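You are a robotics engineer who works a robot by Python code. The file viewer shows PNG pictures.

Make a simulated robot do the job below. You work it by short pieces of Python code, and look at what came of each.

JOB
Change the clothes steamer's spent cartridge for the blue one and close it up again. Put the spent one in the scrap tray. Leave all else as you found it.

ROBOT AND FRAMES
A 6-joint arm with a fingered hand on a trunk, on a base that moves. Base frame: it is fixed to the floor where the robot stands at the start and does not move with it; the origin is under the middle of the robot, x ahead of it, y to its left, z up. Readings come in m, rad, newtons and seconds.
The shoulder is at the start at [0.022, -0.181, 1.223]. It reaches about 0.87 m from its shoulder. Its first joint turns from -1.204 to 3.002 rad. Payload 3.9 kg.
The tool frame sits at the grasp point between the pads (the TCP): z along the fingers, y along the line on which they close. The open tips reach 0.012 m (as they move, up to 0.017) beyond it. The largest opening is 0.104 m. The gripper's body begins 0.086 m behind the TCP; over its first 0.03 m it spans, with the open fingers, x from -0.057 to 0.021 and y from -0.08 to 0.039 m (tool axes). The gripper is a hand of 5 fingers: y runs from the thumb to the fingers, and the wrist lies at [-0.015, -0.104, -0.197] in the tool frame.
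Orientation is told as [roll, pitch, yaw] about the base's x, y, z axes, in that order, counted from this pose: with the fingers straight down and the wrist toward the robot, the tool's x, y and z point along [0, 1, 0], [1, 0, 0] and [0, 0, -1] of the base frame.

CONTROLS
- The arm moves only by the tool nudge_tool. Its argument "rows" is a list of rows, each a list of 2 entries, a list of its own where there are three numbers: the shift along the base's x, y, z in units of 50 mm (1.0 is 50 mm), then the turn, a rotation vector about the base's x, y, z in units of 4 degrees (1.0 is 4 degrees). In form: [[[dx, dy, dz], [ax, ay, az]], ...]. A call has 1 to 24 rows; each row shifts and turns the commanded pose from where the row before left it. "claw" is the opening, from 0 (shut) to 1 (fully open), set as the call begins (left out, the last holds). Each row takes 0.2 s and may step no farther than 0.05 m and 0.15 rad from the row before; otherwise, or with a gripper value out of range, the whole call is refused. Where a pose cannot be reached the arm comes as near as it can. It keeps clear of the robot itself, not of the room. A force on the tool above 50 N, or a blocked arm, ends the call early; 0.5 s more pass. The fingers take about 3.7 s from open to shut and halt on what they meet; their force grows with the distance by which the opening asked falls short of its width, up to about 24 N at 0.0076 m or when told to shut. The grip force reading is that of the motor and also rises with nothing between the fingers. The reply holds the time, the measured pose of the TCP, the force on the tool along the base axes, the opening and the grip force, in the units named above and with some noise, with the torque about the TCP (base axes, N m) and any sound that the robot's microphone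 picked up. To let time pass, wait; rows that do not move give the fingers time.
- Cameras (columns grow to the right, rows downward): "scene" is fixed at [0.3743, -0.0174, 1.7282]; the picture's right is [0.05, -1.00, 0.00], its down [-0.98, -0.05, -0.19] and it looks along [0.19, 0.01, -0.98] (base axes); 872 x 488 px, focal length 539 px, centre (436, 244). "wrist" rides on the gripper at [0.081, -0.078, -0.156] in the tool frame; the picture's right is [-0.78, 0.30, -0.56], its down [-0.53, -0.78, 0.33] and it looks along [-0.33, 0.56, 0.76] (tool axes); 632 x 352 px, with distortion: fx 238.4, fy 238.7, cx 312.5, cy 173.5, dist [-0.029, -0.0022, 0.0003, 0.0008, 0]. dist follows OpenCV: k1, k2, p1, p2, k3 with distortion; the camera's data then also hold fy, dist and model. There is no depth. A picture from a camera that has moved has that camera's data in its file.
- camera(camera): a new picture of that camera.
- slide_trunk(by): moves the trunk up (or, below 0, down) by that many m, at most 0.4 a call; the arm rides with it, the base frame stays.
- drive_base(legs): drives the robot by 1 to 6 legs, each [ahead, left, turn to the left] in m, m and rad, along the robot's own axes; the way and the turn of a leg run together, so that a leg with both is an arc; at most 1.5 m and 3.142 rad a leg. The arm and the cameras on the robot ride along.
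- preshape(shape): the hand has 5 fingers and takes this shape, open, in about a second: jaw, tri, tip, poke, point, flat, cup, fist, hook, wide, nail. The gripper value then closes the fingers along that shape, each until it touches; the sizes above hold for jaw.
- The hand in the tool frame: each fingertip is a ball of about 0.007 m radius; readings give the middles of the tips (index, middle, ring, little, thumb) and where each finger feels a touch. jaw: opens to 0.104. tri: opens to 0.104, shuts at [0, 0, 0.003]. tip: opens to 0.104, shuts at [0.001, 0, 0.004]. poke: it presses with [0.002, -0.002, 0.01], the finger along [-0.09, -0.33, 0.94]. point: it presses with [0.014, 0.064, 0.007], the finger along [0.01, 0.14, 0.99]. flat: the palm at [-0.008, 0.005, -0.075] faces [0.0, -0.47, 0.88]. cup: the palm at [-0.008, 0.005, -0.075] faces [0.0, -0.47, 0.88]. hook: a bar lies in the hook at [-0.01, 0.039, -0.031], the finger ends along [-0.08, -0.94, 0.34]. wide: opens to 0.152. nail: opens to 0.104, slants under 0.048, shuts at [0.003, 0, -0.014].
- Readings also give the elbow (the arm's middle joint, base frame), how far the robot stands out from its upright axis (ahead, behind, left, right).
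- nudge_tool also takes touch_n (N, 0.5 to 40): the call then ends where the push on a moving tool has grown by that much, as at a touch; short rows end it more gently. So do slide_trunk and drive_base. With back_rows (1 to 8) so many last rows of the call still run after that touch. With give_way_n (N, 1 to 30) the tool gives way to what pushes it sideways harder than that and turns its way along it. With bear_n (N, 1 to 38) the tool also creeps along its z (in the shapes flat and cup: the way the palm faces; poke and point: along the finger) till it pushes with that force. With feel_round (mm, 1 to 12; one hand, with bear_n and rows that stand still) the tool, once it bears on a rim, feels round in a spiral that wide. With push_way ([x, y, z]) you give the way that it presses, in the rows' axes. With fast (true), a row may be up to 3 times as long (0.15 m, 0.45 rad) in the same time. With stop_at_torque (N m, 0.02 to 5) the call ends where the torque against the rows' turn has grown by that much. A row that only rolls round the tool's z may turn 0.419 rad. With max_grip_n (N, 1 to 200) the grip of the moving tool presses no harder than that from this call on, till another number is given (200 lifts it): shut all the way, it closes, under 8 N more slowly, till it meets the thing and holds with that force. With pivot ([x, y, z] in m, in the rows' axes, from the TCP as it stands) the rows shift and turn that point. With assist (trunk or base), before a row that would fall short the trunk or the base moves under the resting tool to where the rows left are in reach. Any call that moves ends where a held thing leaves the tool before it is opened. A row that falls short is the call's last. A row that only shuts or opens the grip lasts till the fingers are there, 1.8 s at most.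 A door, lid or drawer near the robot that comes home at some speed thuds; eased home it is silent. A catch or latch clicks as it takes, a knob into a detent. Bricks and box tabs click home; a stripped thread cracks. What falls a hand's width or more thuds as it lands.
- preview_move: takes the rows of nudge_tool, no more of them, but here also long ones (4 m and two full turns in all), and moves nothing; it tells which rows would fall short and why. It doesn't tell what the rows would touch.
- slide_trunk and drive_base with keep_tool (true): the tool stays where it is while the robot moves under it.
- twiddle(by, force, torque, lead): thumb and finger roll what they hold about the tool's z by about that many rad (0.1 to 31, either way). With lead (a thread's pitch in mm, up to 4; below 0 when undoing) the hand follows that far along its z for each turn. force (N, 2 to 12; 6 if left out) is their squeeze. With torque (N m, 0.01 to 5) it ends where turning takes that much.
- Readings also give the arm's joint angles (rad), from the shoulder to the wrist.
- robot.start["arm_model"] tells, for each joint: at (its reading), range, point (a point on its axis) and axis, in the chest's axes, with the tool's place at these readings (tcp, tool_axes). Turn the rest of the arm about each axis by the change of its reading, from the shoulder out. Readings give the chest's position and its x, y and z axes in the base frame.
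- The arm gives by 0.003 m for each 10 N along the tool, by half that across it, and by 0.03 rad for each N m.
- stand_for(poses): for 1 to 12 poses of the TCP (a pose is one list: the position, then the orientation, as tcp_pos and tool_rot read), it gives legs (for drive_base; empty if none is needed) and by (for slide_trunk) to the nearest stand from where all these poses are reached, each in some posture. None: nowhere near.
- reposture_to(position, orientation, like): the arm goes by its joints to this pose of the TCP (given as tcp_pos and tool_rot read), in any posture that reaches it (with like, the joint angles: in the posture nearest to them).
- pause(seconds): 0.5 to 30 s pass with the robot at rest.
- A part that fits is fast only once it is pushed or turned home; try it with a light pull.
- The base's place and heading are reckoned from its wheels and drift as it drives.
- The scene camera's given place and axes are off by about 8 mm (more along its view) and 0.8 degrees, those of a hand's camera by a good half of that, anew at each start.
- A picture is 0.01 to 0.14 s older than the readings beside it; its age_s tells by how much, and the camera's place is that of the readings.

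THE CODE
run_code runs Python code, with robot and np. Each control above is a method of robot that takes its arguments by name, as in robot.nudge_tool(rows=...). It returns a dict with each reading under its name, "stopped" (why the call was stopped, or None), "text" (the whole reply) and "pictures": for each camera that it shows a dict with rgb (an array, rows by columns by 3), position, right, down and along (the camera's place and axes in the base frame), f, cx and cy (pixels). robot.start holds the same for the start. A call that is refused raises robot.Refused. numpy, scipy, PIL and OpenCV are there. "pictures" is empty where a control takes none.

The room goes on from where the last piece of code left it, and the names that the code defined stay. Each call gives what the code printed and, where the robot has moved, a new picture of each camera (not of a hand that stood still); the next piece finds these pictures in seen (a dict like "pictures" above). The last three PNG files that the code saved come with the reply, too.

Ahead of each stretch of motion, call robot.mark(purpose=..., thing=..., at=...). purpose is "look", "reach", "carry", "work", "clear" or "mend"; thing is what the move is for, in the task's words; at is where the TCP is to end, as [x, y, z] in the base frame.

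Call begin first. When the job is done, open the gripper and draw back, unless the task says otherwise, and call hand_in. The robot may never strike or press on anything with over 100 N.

Request:
begin()

```text
The code runs in /workdir/runs/start0.
time_s: 0.0
tcp_pos: [0.3817, -0.2513, 0.9388]
tool_rot: [0.001, 0.001, 0.002]
force: [-1.0, -0.8, 0.3]
moment: [-0.02, -0.03, 0.04]
finger_gap: 0.1038
finger_force: 0.0
shape: jaw
fingertips: [[0.0063, 0.0587, 0.0034], [-0.0113, 0.0591, 0.0039], [-0.0284, 0.0592, 0.0008], [-0.0437, 0.0568, -0.019], [0.0005, -0.0591, 0.0017]]
joint angles: [-0.665, 1.991, 0.0, 2.499, 0.26, -0.857, 1.826]
elbow: [0.1322, -0.4824, 1.3083]
trunk travel left (down, up): [-0.328, 0.129]
robot x, y, heading: [-0.0008, 0.0007, -0.001]
stands out: [0.457, 0.284, 0.284, 0.567]
chest position: [-0.0169, -0.0041, 1.2237]
chest axes: [[0.9989, 0.0002, -0.046], [0.0, 1.0, 0.0034], [0.046, -0.0034, 0.9989]]
at 0 s; pictures: scene, wrist
```

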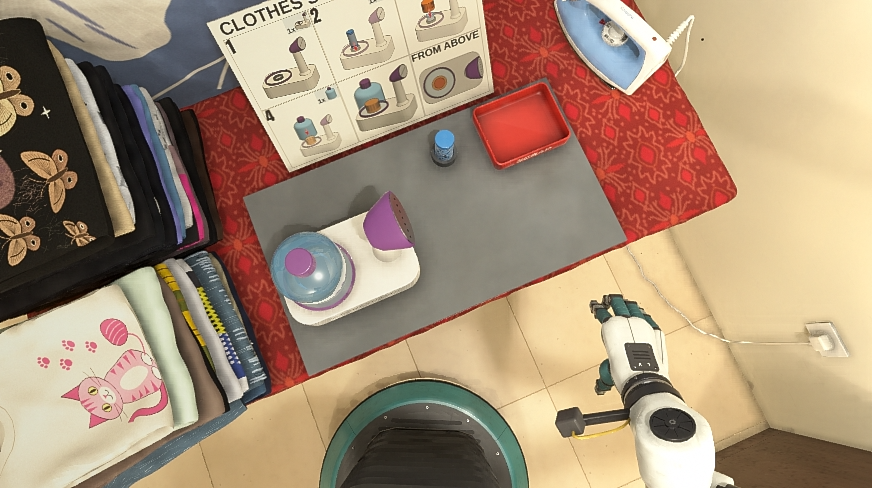

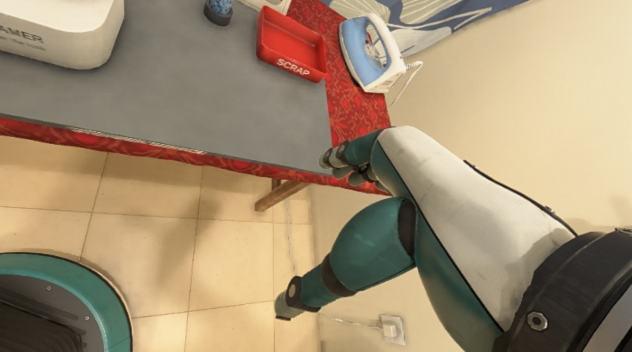

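```python
from PIL import Image
import cv2
S=robot.start
print({k:v for k,v in S.items() if k not in('pictures','text')})
for k,p in S['pictures'].items():
    print(k,{a:b for a,b in p.items() if a!='rgb'})
def crop(img,box,s,name):
    im=Image.fromarray(img).crop(box); im=im.resize((int(im.width*s),int(im.height*s)),Image.BICUBIC); im.save(name)
sc=S['pictures']['scene']['rgb']
crop(sc,(195,0,515,180),4.5,'a.png')
crop(sc,(250,170,450,340),6,'b.png')
crop(sc,(400,70,600,190),6,'c.png')
```

```text
{'stopped': None, 'time_s': 0.0, 'tcp_pos': [0.3817, -0.2513, 0.9388], 'tool_rot': [0.001, 0.001, 0.002], 'force': [-1.0, -0.8, 0.3], 'moment': [-0.02, -0.03, 0.04], 'finger_gap': 0.1038, 'finger_force': 0.0, 'shape': 'jaw', 'fingertips': [[0.0063, 0.0587, 0.0034], [-0.0113, 0.0591, 0.0039], [-0.0284, 0.0592, 0.0008], [-0.0437, 0.0568, -0.019], [0.0005, -0.0591, 0.0017]], 'joint angles': [-0.665, 1.991, 0.0, 2.499, 0.26, -0.857, 1.826], 'elbow': [0.1322, -0.4824, 1.3083], 'trunk travel left (down, up)': [-0.328, 0.129], 'robot x, y, heading': [-0.0008, 0.0007, -0.001], 'stands out': [0.457, 0.284, 0.284, 0.567], 'chest position': [-0.0169, -0.0041, 1.2237], 'chest axes': [[0.9989, 0.0002, -0.046], [0.0, 1.0, 0.0034], [0.046, -0.0034, 0.9989]], 'arm_model': {'at': [-0.66532, 1.99107, 0.0, 2.49914, 0.26075, -0.85713, 1.82509], 'range': [[-1.15192, 2.96706], [-0.40143, 2.56563], [0.0, 0.0], [0.03491, 2.51327], [-2.86234, 2.86234], [-2.00713, 2.00713], [-3.00197, 3.00197]], 'point': [[0.0393, -0.1075, 0.0014], [0.0393, -0.1772, 0.0016], [0.0642, -0.2677, 0.0338], [0.146, -0.479, 0.0905], [0.1956, -0.4247, 0.0206], [0.2973, -0.2588, -0.0711], [0.3323, -0.259, -0.1135]], 'axis': [[-0.0002, -1.0, 0.0034], [-0.787, 0.0022, 0.6169], [0.0, 0.0, 0.0], [0.5633, 0.4104, 0.7172], [0.2701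, 0.7288, -0.6292], [0.7456, 0.2552, 0.6156], [0.6374, -0.0033, -0.7706]], 'slides': [False, False, False, False, False, False, False], 'tcp': [0.4105, -0.2446, -0.2635], 'tool_axes': [[-0.0008, 1.0, -0.0049], [0.999, 0.0011, 0.0453], [0.0453, -0.0049, -0.999]]}}
scene {'position': array([ 0.3743, -0.0174,  1.7282]), 'right': array([ 0.0477, -0.9989,  0.    ]), 'down': array([-0.9808, -0.0469, -0.1893]), 'along': array([ 0.189 ,  0.009 , -0.9819]), 'f': 539.1, 'cx': 436.0, 'cy': 244.0, 'age_s': 0.068}
wrist {'position': array([ 0.3036, -0.1706,  1.0932]), 'right': array([ 0.2988, -0.777 ,  0.554 ]), 'down': array([-0.7761, -0.5357, -0.3329]), 'along': array([ 0.5554, -0.3305, -0.7632]), 'f': 238.4, 'cx': 312.5, 'cy': 173.5, 'fy': 238.7, 'dist': array([-0.029 , -0.0022,  0.0003,  0.0008,  0.    ]), 'model': 'radial', 'age_s': 0.024}
at 0 s; pictures: a.png, b.png, c.png
```

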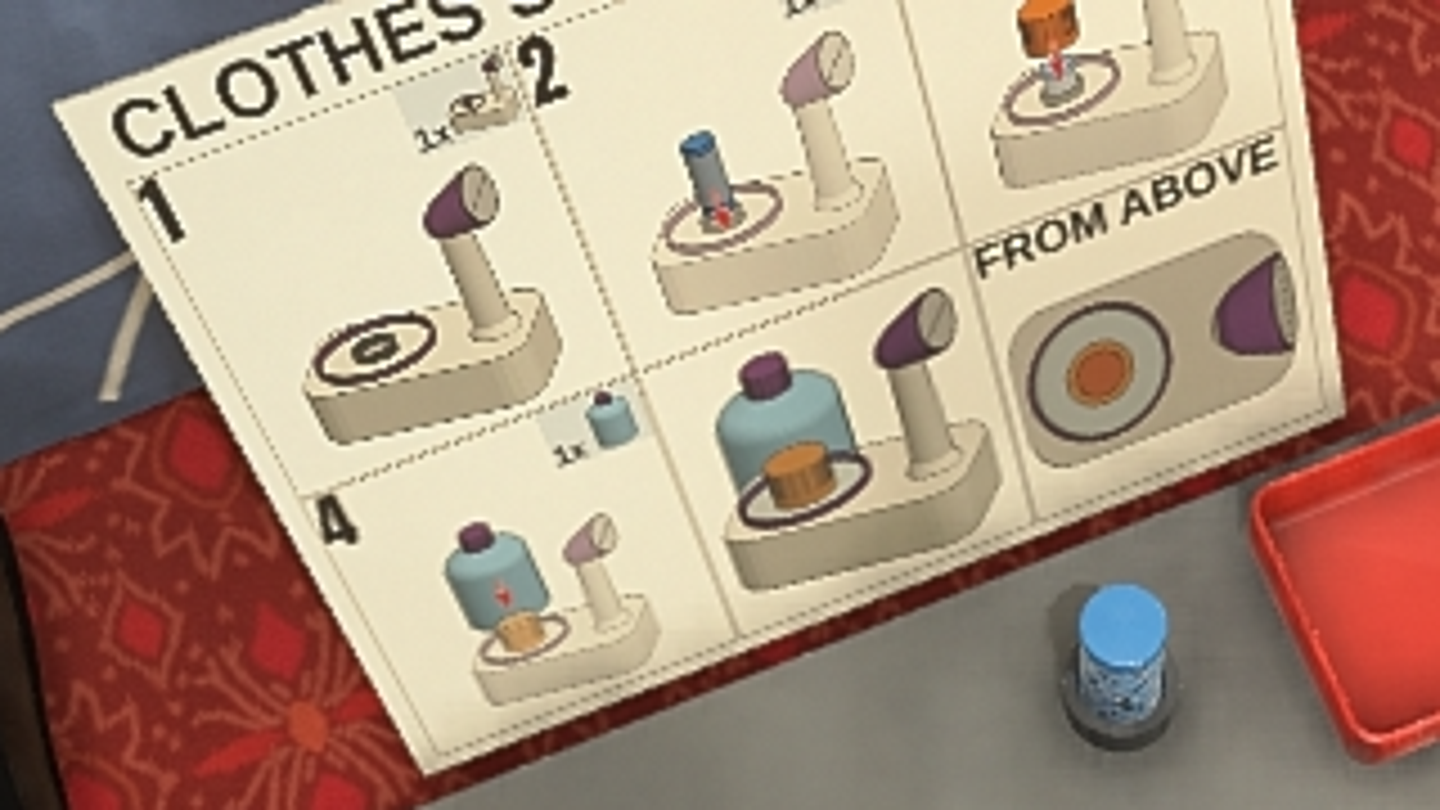

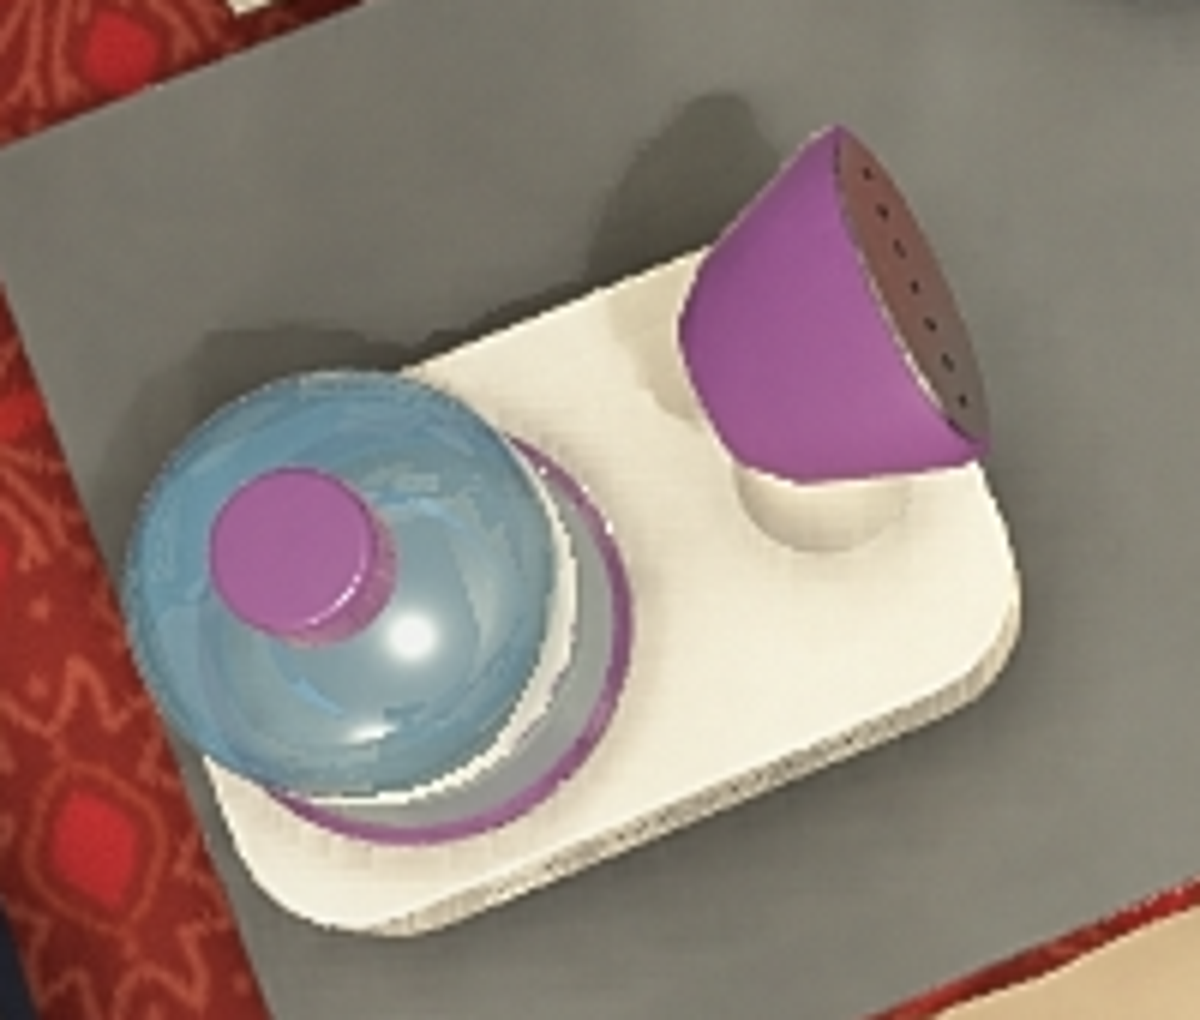

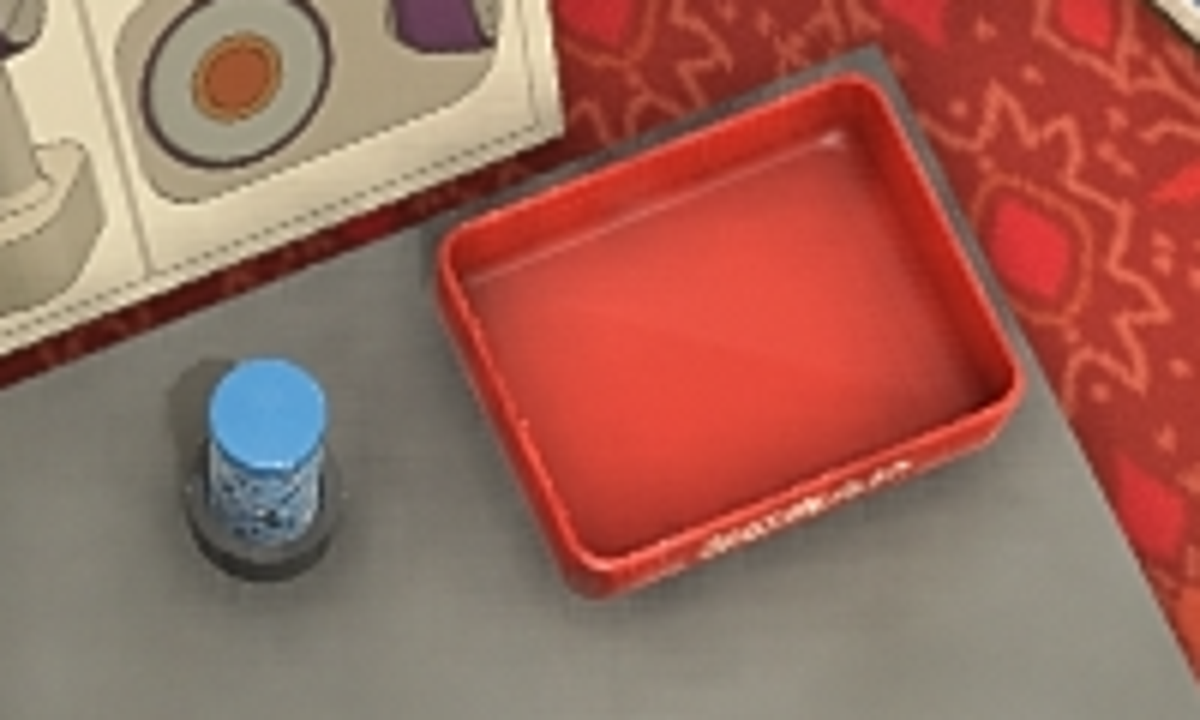

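```python
def avg(cam,n=6):
    ps=[robot.camera(camera=cam)['pictures'][cam] for i in range(n)]
    p=dict(ps[-1]); p['rgb']=np.mean([q['rgb'].astype(float) for q in ps],0).round().astype(np.uint8)
    for k in('position','right','down','along'): p[k]=np.mean([q[k] for q in ps],0)
    return p
s0=avg('scene'); w0=avg('wrist')
crop(w0['rgb'],(0,0,440,200),3.5,'a.png')
crop(s0['rgb'],(380,0,500,60),12,'b.png')
crop(s0['rgb'],(200,60,660,400),3.2,'c.png')
print({a:b for a,b in w0.items() if a!='rgb'})
```

```text
{'position': array([ 0.3036, -0.1706,  1.0932]), 'right': array([ 0.2988, -0.777 ,  0.554 ]), 'down': array([-0.7761, -0.5357, -0.3329]), 'along': array([ 0.5554, -0.3305, -0.7632]), 'f': 238.4, 'cx': 312.5, 'cy': 173.5, 'fy': 238.7, 'dist': array([-0.029 , -0.0022,  0.0003,  0.0008,  0.    ]), 'model': 'radial', 'age_s': 0.024}
at 0 s; pictures: a.png, b.png, c.png
```

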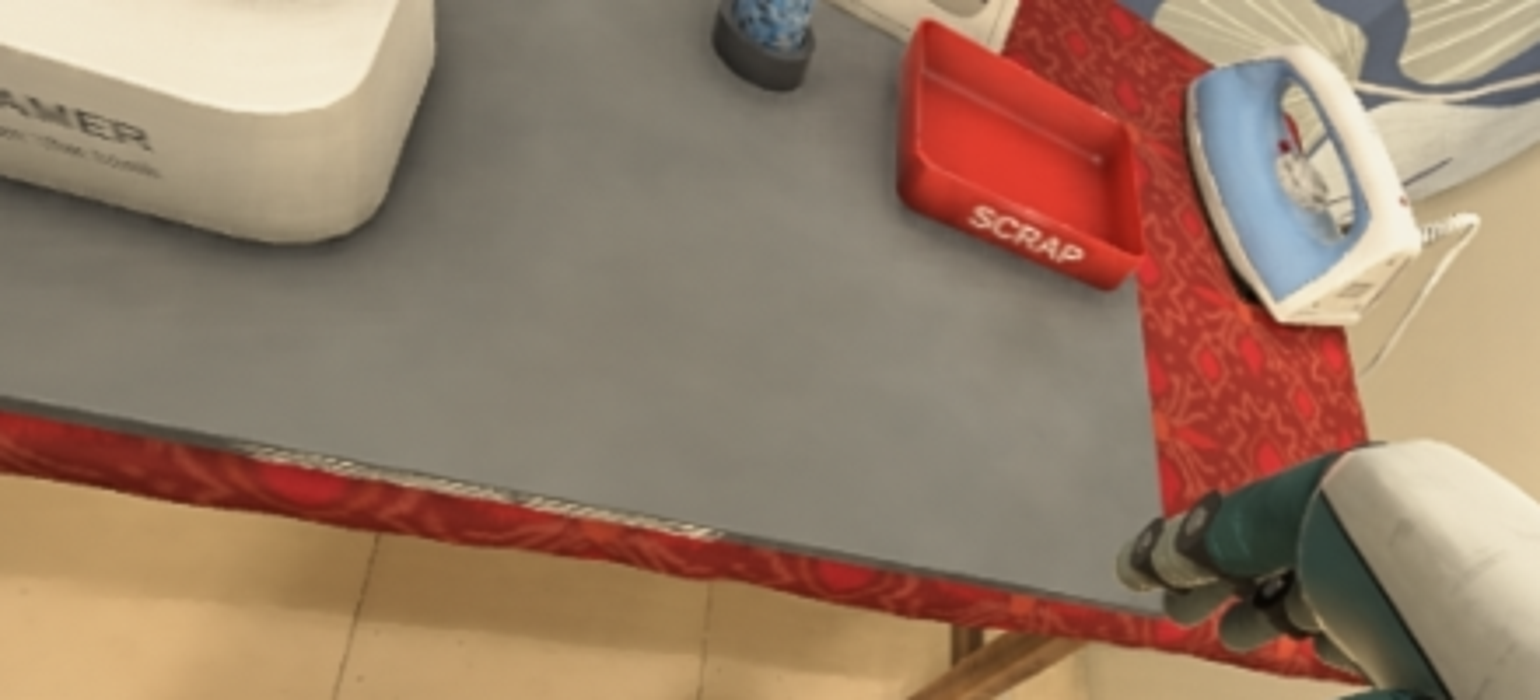

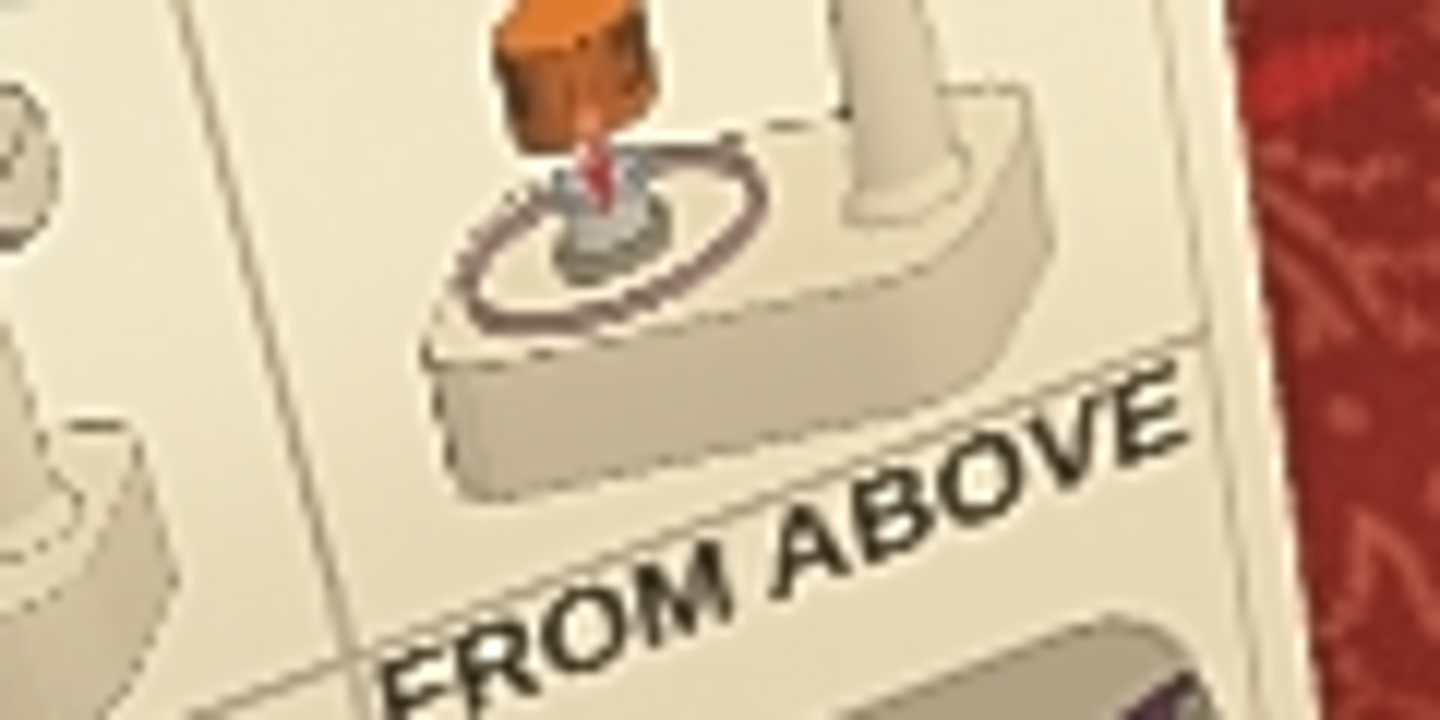

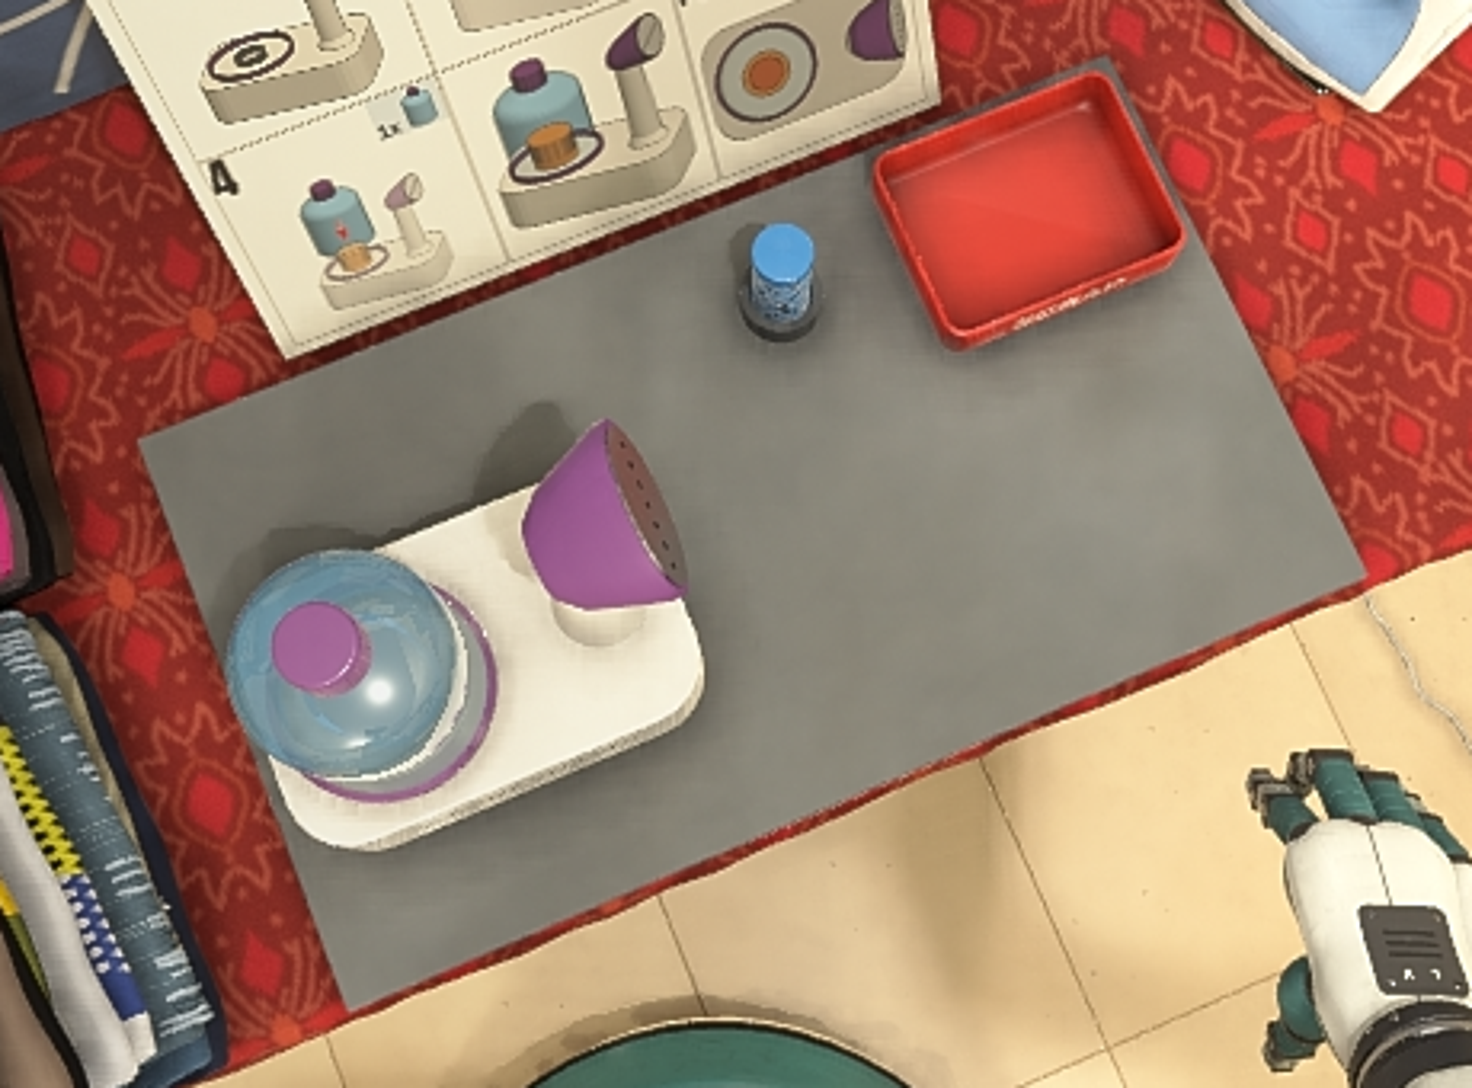

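```python
from scipy.spatial.transform import Rotation as Rot
from scipy.optimize import least_squares
np.set_printoptions(precision=4,suppress=True)
def ray(p,uv):
    # uv in continuous coordinates (pixel corner origin)
    u,v=uv
    if 'dist' in p:
        K=np.array([[p['f'],0,p['cx']],[0,p['fy'],p['cy']],[0,0,1]])
        x,y=cv2.undistortPoints(np.array([[[u,v]]],float),K,np.array(p['dist']))[0,0]
    else: x,y=(u-p['cx'])/p['f'],(v-p['cy'])/p['f']
    d=x*np.array(p['right'])+y*np.array(p['down'])+np.array(p['along'])
    return np.array(p['position']),d/np.linalg.norm(d)
def proj(p,P):
    P=np.atleast_2d(P)-p['position']
    c=np.stack([P@p['right'],P@p['down'],P@p['along']],1)
    K=np.array([[p['f'],0,p['cx']],[0,p.get('fy',p['f']),p['cy']],[0,0,1]])
    return cv2.projectPoints(c,np.zeros(3),np.zeros(3),K,np.array(p.get('dist',np.zeros(5)),float))[0][:,0]
def atz(p,uv,z):
    o,d=ray(p,uv); return o+d*(z-o[2])/d[2]
def tri(*obs):
    A=np.zeros((3,3));b=np.zeros(3);R=[ray(p,uv) for p,uv in obs]
    for o,d in R:
        M=np.eye(3)-np.outer(d,d);A+=M;b+=M@o
    X=np.linalg.solve(A,b)
    return X,[round(float(np.linalg.norm(np.cross(X-o,d))),4) for o,d in R]
cs=lambda x,y:(200+x/3.2,60+y/3.2); cw=lambda x,y:(x/3.5,y/3.5)
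print('mat',tri((s0,cs(1364,577)),(w0,cw(1165,610))))
print('tray NL',tri((s0,cs(955,333)),(w0,cw(914,160))))
print('tray NR',tri((s0,cs(1184,240)),(w0,cw(1141,262))))
print('tray FL',tri((s0,cs(878,163)),(w0,cw(922,20))))
print('tray FR',tri((s0,cs(1100,74)),(w0,cw(1128,124))))
print('sheet',tri((s0,cs(940,102)),(w0,cw(1002,53))))
print('holder',tri((s0,cs(780,303)),(w0,cw(760,55))))
print('tile',tri((s0,cs(1112,1050)),(w0,(277,224))))
print(proj(s0,[[0.3817+0.0587,-0.2513+.0063,0.9354],[0.3817-0.0591,-0.2513,0.937]]))
print(proj(w0,[[0.3817+0.0587,-0.2513+.0063,0.9354],[0.3817-0.0591,-0.2513,0.937]]))
crop(s0['rgb'],(540,280,700,450),7,'a.png')
crop(w0['rgb'],(250,120,450,340),5,'b.png')
```

```text
mat (array([ 0.5878, -0.3646,  0.7411]), [0.0017, 0.0017])
tray NL (array([ 0.7121, -0.1148,  0.7782]), [0.0021, 0.0021])
tray NR (array([ 0.7755, -0.2496,  0.78  ]), [0.0012, 0.0012])
tray FL (array([ 0.8133, -0.0671,  0.7819]), [0.0015, 0.0015])
tray FR (array([ 0.8731, -0.1974,  0.7888]), [0.0007, 0.0007])
sheet (array([ 0.8594, -0.1064,  0.7727]), [0.0018, 0.0018])
holder (array([ 0.7372, -0.0139,  0.7472]), [0.0011, 0.0011])
tile (array([ 0.3268, -0.1726,  1.0425]), [0.0162, 0.0162])
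[[593.5165 309.5484]
 [598.9109 393.0105]]
[[324.6497 158.616 ]
 [285.1122 295.3313]]
at 0 s; pictures: a.png, b.png
```

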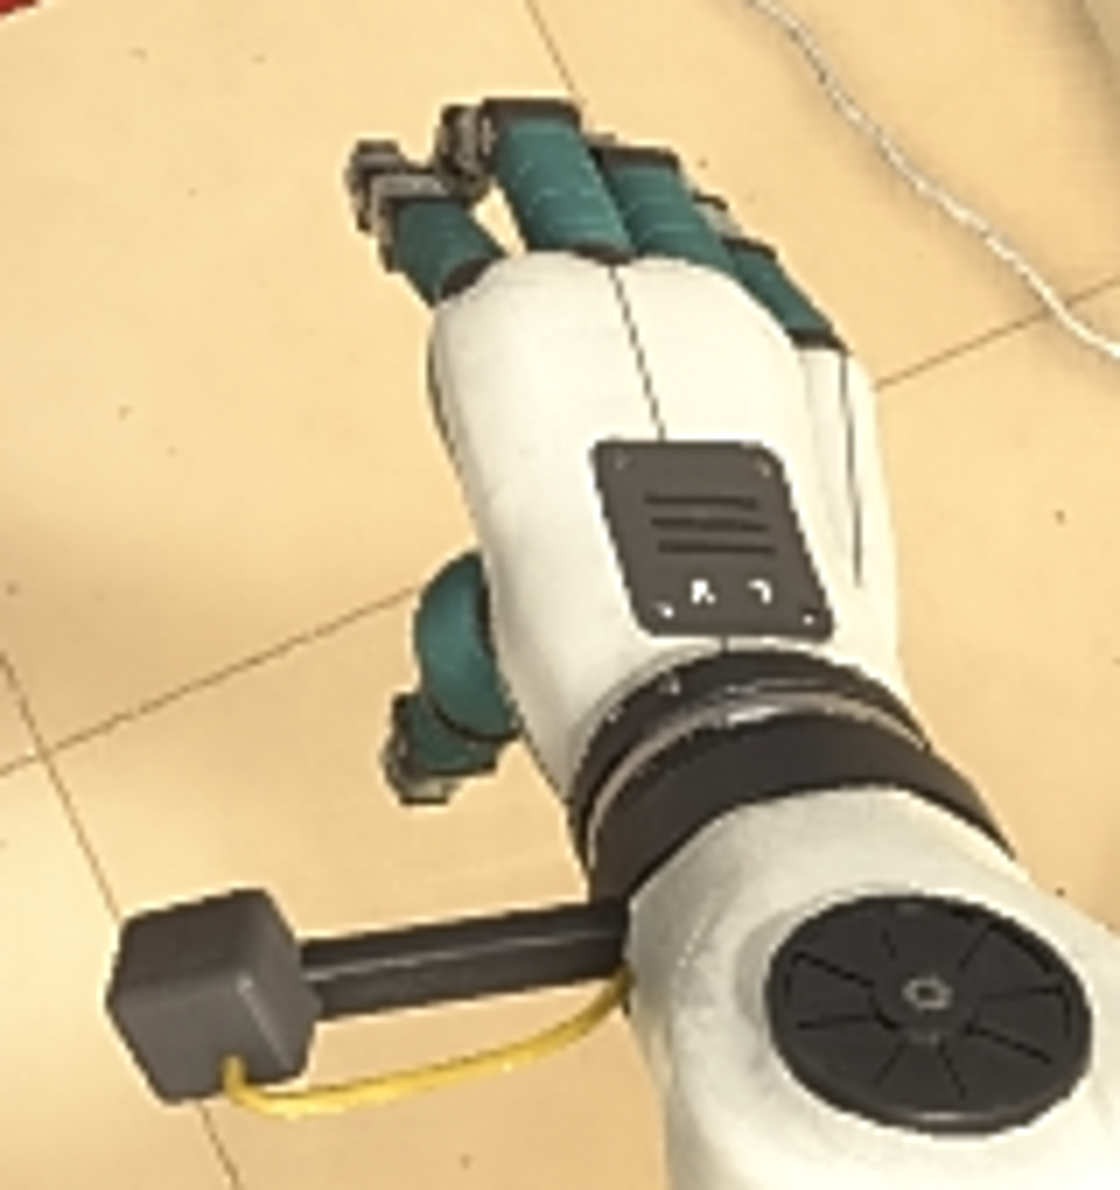

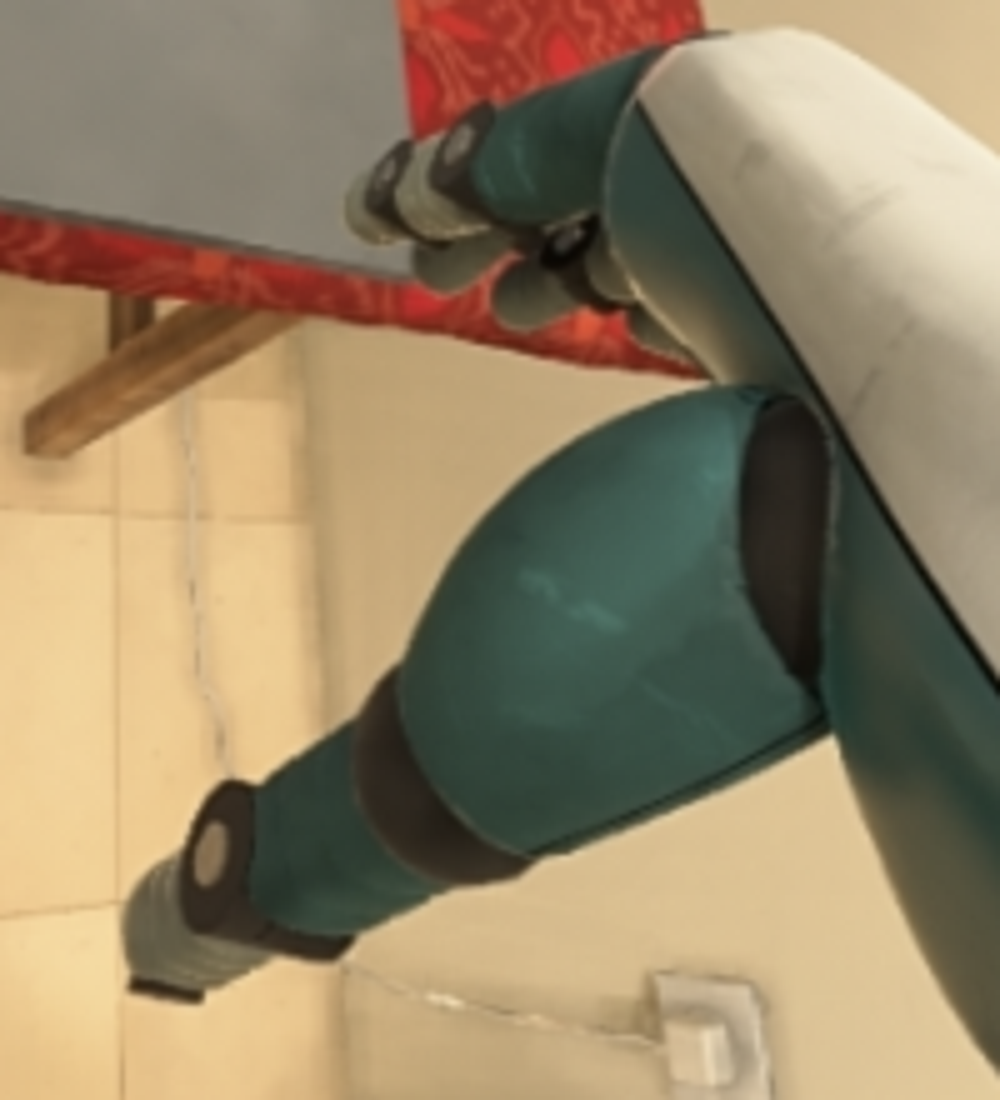

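```python
ZT=0.745
for n,c in dict(NR=(1364,577),NL=(350,1012),FL=(138,440),FR=(1108,57)).items(): print(n,atz(s0,cs(*c),ZT))
cb=lambda x,y:(250+x/6,170+y/6)
# steamer front top edge
for z in(0.80,0.81,0.82):
    a=[atz(s0,cb(*c),z) for c in[(430,908),(950,680)]]; b=[atz(w0,cw(*c),z) for c in[(0,42),(190,100)]]
    d=(a[1]-a[0]);d/=np.linalg.norm(d);n=np.array([-d[1],d[0],0])
    print(z,a,b,[(q-a[0])@n for q in b],np.degrees(np.arctan2(n[1],n[0])))
print('bottom',[atz(s0,cb(*c),ZT) for c in[(440,930),(970,700)]],[atz(w0,cw(*c),ZT) for c in[(0,178),(230,236)]])
print('ring',atz(s0,cb(416,625),0.815),atz(s0,cb(633,625),0.815))
for z in(0.93,0.95,0.97): print('knob',atz(s0,cb(293,548),z),atz(s0,cb(375,548),z),'head',atz(s0,cb(680,330),z),atz(s0,cb(740,460),z),atz(s0,cb(838,125),z),atz(s0,cb(985,450),z))
cc=lambda x,y:(400+x/6,70+y/6)
print('holder',atz(s0,cc(264,505),ZT))
for z in(0.81,0.82,0.83): print('blue',atz(s0,cc(268,413),z),atz(s0,cc(325,413),z))
for yaw in(0,0.3,0.45):
  print(yaw,robot.stand_for(poses=[[0.49,0.195,1.05,0,0,yaw],[0.49,0.195,0.83,0,0,yaw],[0.735,-0.014,0.81,0,0,yaw],[0.735,-0.014,0.95,0,0,yaw],[0.78,-0.16,0.82,0,0,yaw],[0.6,-0.2,0.87,0,0,yaw],[0.55,-0.1,0.77,0,0,yaw]])['text'])
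```

```text
NR [ 0.5874 -0.3615  0.745 ]
NL [0.3142 0.2045 0.745 ]
FL [0.6355 0.3598 0.745 ]
FR [ 0.9078 -0.2099  0.745 ]
0.8 [array([0.4094, 0.1796, 0.8   ]), array([0.4815, 0.0356, 0.8   ])] [array([0.4599, 0.0961, 0.8   ]), array([0.4796, 0.0546, 0.8   ])] [np.float64(0.007813397728649984), np.float64(0.0067815228559996955)] 26.589980453111576
0.81 [array([0.4091, 0.1774, 0.81  ]), array([0.4803, 0.035 , 0.81  ])] [array([0.4546, 0.087 , 0.81  ]), array([0.4736, 0.0469, 0.81  ])] [np.float64(0.0002618338505491862), np.float64(-0.0007348474725563317)] 26.589980453111583
0.82 [array([0.4087, 0.1753, 0.82  ]), array([0.4792, 0.0344, 0.82  ])] [array([0.4493, 0.0779, 0.82  ]), array([0.4676, 0.0393, 0.82  ])] [np.float64(-0.0072897300275514805), np.float64(-0.008251217801112367)] 26.58998045311157
bottom [array([0.4051, 0.1877, 0.745 ]), array([0.482 , 0.0323, 0.745 ])] [array([0.4467, 0.1047, 0.745 ]), array([0.4741, 0.0493, 0.745 ])]
ring [0.4882 0.1874 0.815 ] [0.4911 0.1257 0.815 ]
knob [0.4917 0.194  0.93  ] [0.4927 0.1735 0.93  ] head [0.552  0.1015 0.93  ] [0.5194 0.084  0.93  ] [0.6077 0.065  0.93  ] [0.5248 0.0227 0.93  ]
knob [0.4888 0.1887 0.95  ] [0.4897 0.1687 0.95  ] head [0.5476 0.0985 0.95  ] [0.5157 0.0815 0.95  ] [0.6018 0.063  0.95  ] [0.5211 0.0217 0.95  ]
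knob [0.4858 0.1834 0.97  ] [0.4868 0.164  0.97  ] head [0.5431 0.0956 0.97  ] [0.5121 0.0789 0.97  ] [0.596  0.0609 0.97  ] [0.5173 0.0207 0.97  ]
holder [ 0.7396 -0.0153  0.745 ]
blue [ 0.7446 -0.0154  0.81  ] [ 0.7454 -0.0325  0.81  ]
blue [ 0.7406 -0.0154  0.82  ] [ 0.7414 -0.0323  0.82  ]
blue [ 0.7365 -0.0154  0.83  ] [ 0.7373 -0.0321  0.83  ]
0 legs: [[0.225, -0.3, 0.0], [0.0, 0.0, 1.571]]
by: 0.1
0.3 legs: [[0.075, -0.3, 0.0], [0.0, 0.0, 1.047]]
by: 0.0
0.45 legs: [[0.075, -0.225, 0.0], [0.0, 0.0, 1.047]]
by: 0.1
at 0 s; pictures: scene, wrist
```

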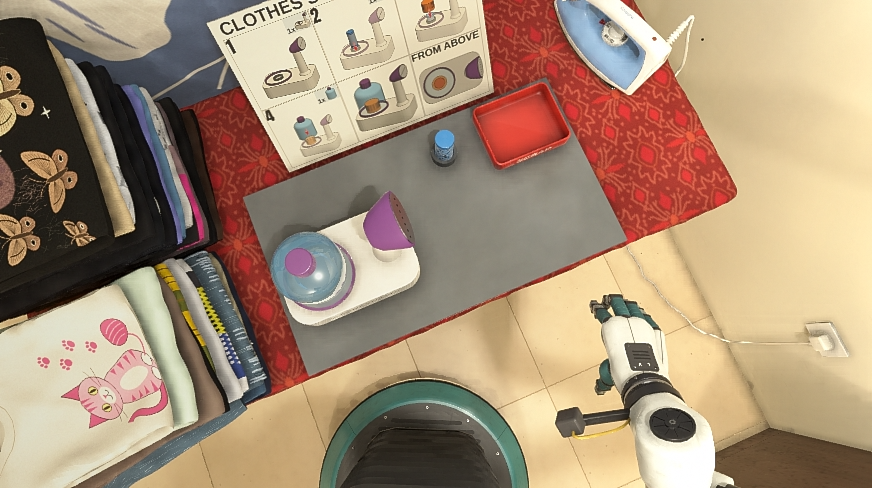

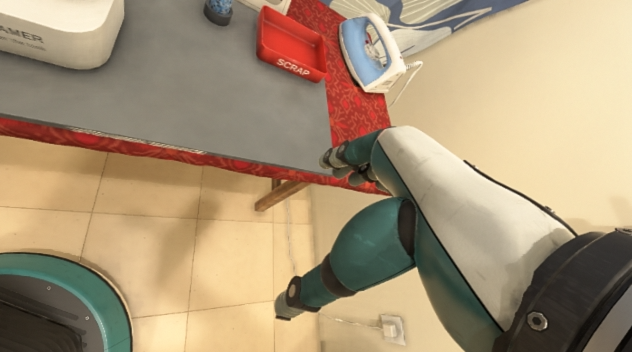

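```python
P0=np.array(S['tcp_pos'])
pts=dict(hi=[0.488,0.188,1.05],knob=[0.488,0.188,0.94],well=[0.488,0.188,0.83],blue=[0.738,-0.015,0.81],bluehi=[0.738,-0.015,0.92],tray=[0.78,-0.16,0.82],tank=[0.6,-0.2,0.87],cap=[0.55,-0.1,0.77])
for n,p in pts.items():
    for yaw in(0,25,45,65):
        r=robot.preview_move(rows=[[list((np.array(p)-P0)/0.05),[0,0,yaw/4]]])
        print(n,yaw,r['text'].replace('\n',' | '))
```

```text
r); short by 0.357 m and 0.332 rad; the last pose is in reach with the trunk moved by -0.15 m; with assist the robot looks for a place from which the rows are in reach) | fingertips at the last pose, as now bent (base frame): [[0.787, 0.017, 0.808], [0.795, 0.002, 0.807], [0.803, -0.014, 0.811], [0.807, -0.028, 0.83], [0.684, -0.038, 0.809]]
blue 45 would fall short: row 1 (row 1: joint 2 at its end (1 is at the shoulder); short by 0.351 m and 0.611 rad; the last pose is in reach with the trunk moved by -0.2 m; with assist the robot looks for a place from which the rows are in reach) | fingertips at the last pose, as now bent (base frame): [[0.774, 0.032, 0.808], [0.787, 0.021, 0.807], [0.799, 0.009, 0.811], [0.808, -0.003, 0.83], [0.696, -0.055, 0.809]]
blue 65 would fall short: row 1 (row 1: joint 2 at its end (1 is at the shoulder); short by 0.348 m and 0.873 rad; the last pose is in reach with the trunk moved by -0.3 m; with assist the robot looks for a place from which the rows are in reach) | fingertips at the last pose, as now bent (base frame): [[0.756, 0.042, 0.808], [0.772, 0.036, 0.807], [0.788, 0.028, 0.811], [0.8, 0.02, 0.83], [0.712, -0.067, 0.809]]
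bluehi 0 would fall short: row 1 (row 1: joint 2 at its end (1 is at the shoulder); short by 0.346 m and 0.0 rad; another posture of the arm reaches the last pose; with assist the robot looks for a place from which the rows are in reach) | fingertips at the last pose, as now bent (base frame): [[0.795, -0.007, 0.918], [0.796, -0.024, 0.917], [0.796, -0.041, 0.921], [0.794, -0.056, 0.94], [0.678, -0.013, 0.919]]
bluehi 25 would fall short: row 1 (row 1: joint 2 at its end (1 is at the shoulder); short by 0.338 m and 0.332 rad; the last pose is in reach with the trunk moved by -0.15 m; with assist the robot looks for a place from which the rows are in reach) | fingertips at the last pose, as now bent (base frame): [[0.787, 0.017, 0.918], [0.795, 0.002, 0.917], [0.803, -0.014, 0.921], [0.807, -0.028, 0.94], [0.684, -0.038, 0.919]]
bluehi 45 would fall short: row 1 (row 1: joint 2 at its end (1 is at the shoulder); short by 0.332 m and 0.611 rad; the last pose is in reach with the trunk moved by -0.1 m; with assist the robot looks for a place from which the rows are in reach) | fingertips at the last pose, as now bent (base frame): [[0.774, 0.032, 0.918], [0.787, 0.021, 0.917], [0.799, 0.009, 0.921], [0.808, -0.003, 0.94], [0.696, -0.055, 0.919]]
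bluehi 65 would fall short: row 1 (row 1: joint 2 at its end (1 is at the shoulder); short by 0.327 m and 0.855 rad; the last pose is in reach with the trunk moved by -0.2 m; with assist the robot looks for a place from which the rows are in reach) | fingertips at the last pose, as now bent (base frame): [[0.756, 0.042, 0.918], [0.772, 0.036, 0.917], [0.788, 0.028, 0.921], [0.8, 0.02, 0.94], [0.712, -0.067, 0.919]]
tray 0 would fall short: row 1 (row 1: joint 2 at its end (1 is at the shoulder); short by 0.321 m and 0.0 rad; the last pose is in reach with the trunk moved by -0.2 m; with assist the robot looks for a place from which the rows are in reach) | fingertips at the last pose, as now bent (base frame): [[0.837, -0.152, 0.818], [0.838, -0.169, 0.817], [0.838, -0.186, 0.821], [0.836, -0.201, 0.84], [0.72, -0.158, 0.819]]
tray 25 would fall short: row 1 (row 1: joint 2 at its end (1 is at the shoulder); short by 0.309 m and 0.314 rad; the last pose is in reach with the trunk moved by -0.25 m; with assist the robot looks for a place from which the rows are in reach) | fingertips at the last pose, as now bent (base frame): [[0.829, -0.128, 0.818], [0.837, -0.143, 0.817], [0.845, -0.159, 0.821], [0.849, -0.173, 0.84], [0.726, -0.183, 0.819]]
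tray 45 would fall short: row 1 (row 1: joint 2 at its end (1 is at the shoulder); short by 0.307 m and 0.559 rad; the last pose is in reach with the trunk moved by -0.2 m; with assist the robot looks for a place from which the rows are in reach) | fingertips at the last pose, as now bent (base frame): [[0.816, -0.113, 0.818], [0.829, -0.124, 0.817], [0.841, -0.136, 0.821], [0.85, -0.148, 0.84], [0.738, -0.2, 0.819]]
tray 65 would fall short: row 1 (row 1: joint 2, 6 at its end (1 is at the shoulder); short by 0.313 m and 0.82 rad; the last pose is in reach with the trunk moved by -0.3 m; with assist the robot looks for a place from which the rows are in reach) | fingertips at the last pose, as now bent (base frame): [[0.798, -0.103, 0.818], [0.814, -0.109, 0.817], [0.83, -0.117, 0.821], [0.842, -0.125, 0.84], [0.754, -0.212, 0.819]]
tank 0 would fall short: row 1 (row 1: joint 2 at its end (1 is at the shoulder); short by 0.131 m and 0.0 rad; another posture of the arm reaches the last pose; with assist the robot looks for a place from which the rows are in reach) | fingertips at the last pose, as now bent (base frame): [[0.657, -0.192, 0.868], [0.658, -0.209, 0.867], [0.658, -0.226, 0.871], [0.656, -0.241, 0.89], [0.54, -0.198, 0.869]]
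tank 25 would fall short: row 1 (row 1: joint 2 at its end (1 is at the shoulder); short by 0.117 m and 0.209 rad; another posture of the arm reaches the last pose; with assist the robot looks for a place from which the rows are in reach) | fingertips at the last pose, as now bent (base frame): [[0.649, -0.168, 0.868], [0.657, -0.183, 0.867], [0.665, -0.199, 0.871], [0.669, -0.213, 0.89], [0.546, -0.223, 0.869]]
tank 45 would fall short: row 1 (row 1: joint 2, 6 at its end (1 is at the shoulder); short by 0.131 m and 0.436 rad; another posture of the arm reaches the last pose; with assist the robot looks for a place from which the rows are in reach) | fingertips at the last pose, as now bent (base frame): [[0.636, -0.153, 0.868], [0.649, -0.164, 0.867], [0.661, -0.176, 0.871], [0.67, -0.188, 0.89], [0.558, -0.24, 0.869]]
tank 65 would fall short: row 1 (row 1: the arm can't take that pose from this posture; short by 0.153 m and 0.75 rad; another posture of the arm reaches the last pose; with assist the robot looks for a place from which the rows are in reach) | fingertips at the last pose, as now bent (base frame): [[0.618, -0.143, 0.868], [0.634, -0.149, 0.867], [0.65, -0.157, 0.871], [0.662, -0.165, 0.89], [0.574, -0.252, 0.869]]
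cap 0 would fall short: row 1 (row 1: joint 2 at its end (1 is at the shoulder); short by 0.198 m and 0.0 rad; no clear posture reaches the last pose from here; it does with the base 0.0 m ahead and 0.1 to the left; it does with the tool turned by [0.0, 0.524, 0.0] rad about the base axes; with assist the robot looks for a place from which the rows are in reach) | fingertips at the last pose, as now bent (base frame): [[0.607, -0.092, 0.768], [0.608, -0.109, 0.767], [0.608, -0.126, 0.771], [0.606, -0.141, 0.79], [0.49, -0.098, 0.769]]
cap 25 would fall short: row 1 (row 1: joint 2 at its end (1 is at the shoulder); short by 0.187 m and 0.279 rad; another posture of the arm reaches the last pose; with assist the robot looks for a place from which the rows are in reach) | fingertips at the last pose, as now bent (base frame): [[0.599, -0.068, 0.768], [0.607, -0.083, 0.767], [0.615, -0.099, 0.771], [0.619, -0.113, 0.79], [0.496, -0.123, 0.769]]
cap 45 would fall short: row 1 (row 1: joint 2 at its end (1 is at the shoulder); short by 0.179 m and 0.489 rad; another posture of the arm reaches the last pose; with assist the robot looks for a place from which the rows are in reach) | fingertips at the last pose, as now bent (base frame): [[0.586, -0.053, 0.768], [0.599, -0.064, 0.767], [0.611, -0.076, 0.771], [0.62, -0.088, 0.79], [0.508, -0.14, 0.769]]
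cap 65 would fall short: row 1 (row 1: joint 2 at its end (1 is at the shoulder); short by 0.18 m and 0.733 rad; another posture of the arm reaches the last pose; with assist the robot looks for a place from which the rows are in reach) | fingertips at the last pose, as now bent (base frame): [[0.568, -0.043, 0.768], [0.584, -0.049, 0.767], [0.6, -0.057, 0.771], [0.612, -0.065, 0.79], [0.524, -0.152, 0.769]]
at 0 s; pictures: scene, wrist
```

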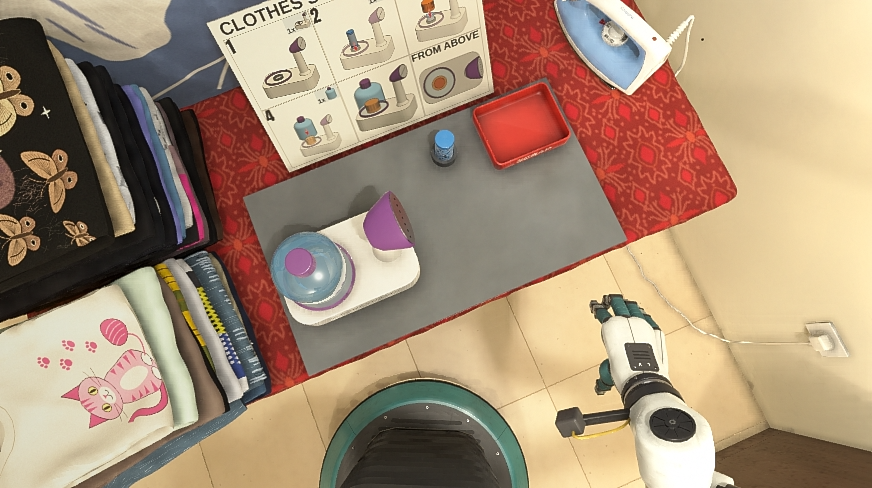

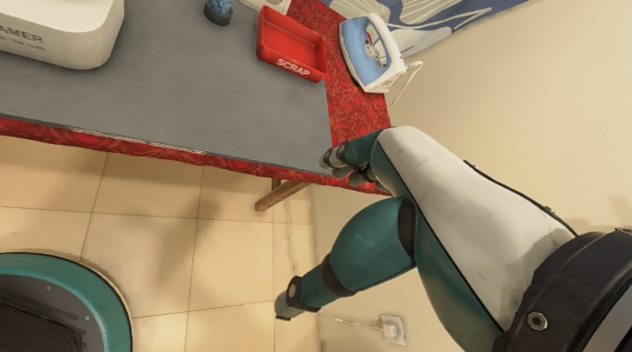

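```python
AM=S['arm_model']
q0=np.array(AM['at']);RG=np.array(AM['range']);PT=np.array(AM['point']);AX=np.array(AM['axis'])
T0=np.array(AM['tcp']);TA=np.array(AM['tool_axes']).T
R_DOWN=np.array([[0,1,0],[1,0,0],[0,0,-1.]]).T
def rodr(a,t):
    K=np.array([[0,-a[2],a[1]],[a[2],0,-a[0]],[-a[1],a[0],0]]);return np.eye(3)+np.sin(t)*K+(1-np.cos(t))*K@K
IDX=[0,1,3,4,5,6]
for i in IDX: AX[i]/=np.linalg.norm(AX[i])
def fk(q,ch,full=False):
    R=ch[1].copy();t=ch[0].copy();pts=[];axs=[]
    for i in IDX:
        pts.append(R@PT[i]+t);axs.append(R@AX[i])
        Ri=rodr(AX[i],q[i]-q0[i]); t=t+R@(PT[i]-Ri@PT[i]); R=R@Ri
    p=R@T0+t;Rt=R@TA
    return (p,Rt,np.array(pts),np.array(axs)) if full else (p,Rt)
def chest(r): return (np.array(r['chest position']),np.array(r['chest axes']).T)
def Rrpy(rpy): return Rot.from_euler('xyz',rpy).as_matrix()@R_DOWN
def rpyof(R): return Rot.from_matrix(R@R_DOWN.T).as_euler('xyz')
def logR(R):
    c=np.clip((np.trace(R)-1)/2,-1,1);a=np.arccos(c);v=np.array([R[2,1]-R[1,2],R[0,2]-R[2,0],R[1,0]-R[0,1]])/2
    n=np.linalg.norm(v); return v*(np.arctan2(n,c)/n) if n>1e-9 else v
def jac(q,ch):
    p,R,pts,axs=fk(q,ch,True); return p,R,np.vstack([np.cross(axs,p-pts).T,axs.T*0.25])
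def ik(p,R,q,ch,n=60,lim=True):
    q=np.array(q,float)
    for k in range(n):
        pp,RR,J=jac(q,ch); e=np.r_[p-pp,0.25*logR(R@RR.T)]
        if np.linalg.norm(e)<2e-5: break
        dq=J.T@np.linalg.solve(J@J.T+(1e-5+0.05*e@e)*np.eye(6),e); dq*=min(1,0.5/np.abs(dq).max())
        q[IDX]+=dq
        if lim:q=np.clip(q,RG[:,0],RG[:,1])
    return q,np.linalg.norm(e),np.linalg.svd(J)[1][-1]
CH0=chest(S)
print(fk(q0,CH0))
rng=np.random.default_rng(0)
def allik(p,R,ch,n=30):
    sol=[]
    for k in range(n):
        q,e,s=ik(np.array(p),R,rng.uniform(RG[:,0],RG[:,1]),ch)
        if e<1e-4 and not any(np.abs(q-a[0]).max()<0.05 for a in sol): sol.append((q,s))
    return sol
np.set_printoptions(precision=3,suppress=True,linewidth=200)
print(ik(P0,Rrpy([0,0,0]),q0,CH0))
pts['start']=list(P0)
for n,p in pts.items():
    for yaw in(0,45):
        for q,s in allik(p,Rrpy([0,0,np.radians(yaw)]),CH0):
            print(n,yaw,q,round(s,3),fk(q,CH0,True)[2][2])
```

```text
(array([ 0.381 , -0.2477,  0.9408]), array([[-0.001 ,  1.    , -0.0007],
       [ 1.    ,  0.0011, -0.0015],
       [-0.0015, -0.0007, -1.    ]]))
(array([-0.666,  1.97 ,  0.   ,  2.492,  0.262, -0.854,  1.803]), np.float64(3.077783810498206e-08), np.float64(0.04829854462209362))
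tank 0 [ 0.57  -0.075  0.     1.531 -0.076 -1.41   0.003] 0.127 [ 0.213 -0.156  0.952]
tank 45 [ 0.688  0.116  0.     1.407  0.554 -1.57  -0.695] 0.114 [ 0.243 -0.22   0.978]
tank 45 [ 0.71   0.328  0.     1.125 -2.367  1.408  2.233] 0.103 [ 0.239 -0.288  0.995]
cap 0 [ 0.34  -0.334  0.     1.474 -0.348 -1.129  0.035] 0.113 [ 0.142 -0.073  0.933]
cap 45 [ 0.453 -0.133  0.     1.455  0.312 -1.386 -0.745] 0.125 [ 0.18  -0.137  0.934]
cap 45 [ 0.466  0.128  0.     1.255 -2.539  1.245  2.261] 0.109 [ 0.184 -0.223  0.936]
start 0 [ 0.104  0.222  0.     2.478  0.193 -1.874  0.183] 0.039 [ 0.071 -0.254  0.902]
start 0 [-0.666  1.97   0.     2.492  0.262 -0.854  1.803] 0.048 [ 0.129 -0.486  1.301]
start 0 [ 0.091  1.046  0.     2.278 -2.333  1.409 -2.536] 0.05 [ 0.06  -0.468  1.059]
start 45 [-0.485  1.847  0.     2.382  1.066 -0.399  0.379] 0.031 [ 0.094 -0.5    1.286]
start 45 [-0.558  1.947  0.     2.02  -1.009  0.276  2.446] 0.035 [ 0.116 -0.489  1.306]
start 45 [-0.003  0.987  0.     2.389  1.156 -1.304 -0.069] 0.032 [ 0.043 -0.457  1.039]
start 45 [-0.576  2.438  0.     2.09  -2.575 -0.121 -1.857] 0.028 [ 0.194 -0.395  1.411]
start 45 [ 0.065  1.09   0.     1.988 -1.747  1.185  2.708] 0.048 [ 0.055 -0.475  1.07 ]
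at 0 s; pictures: none, as the robot has not moved
```

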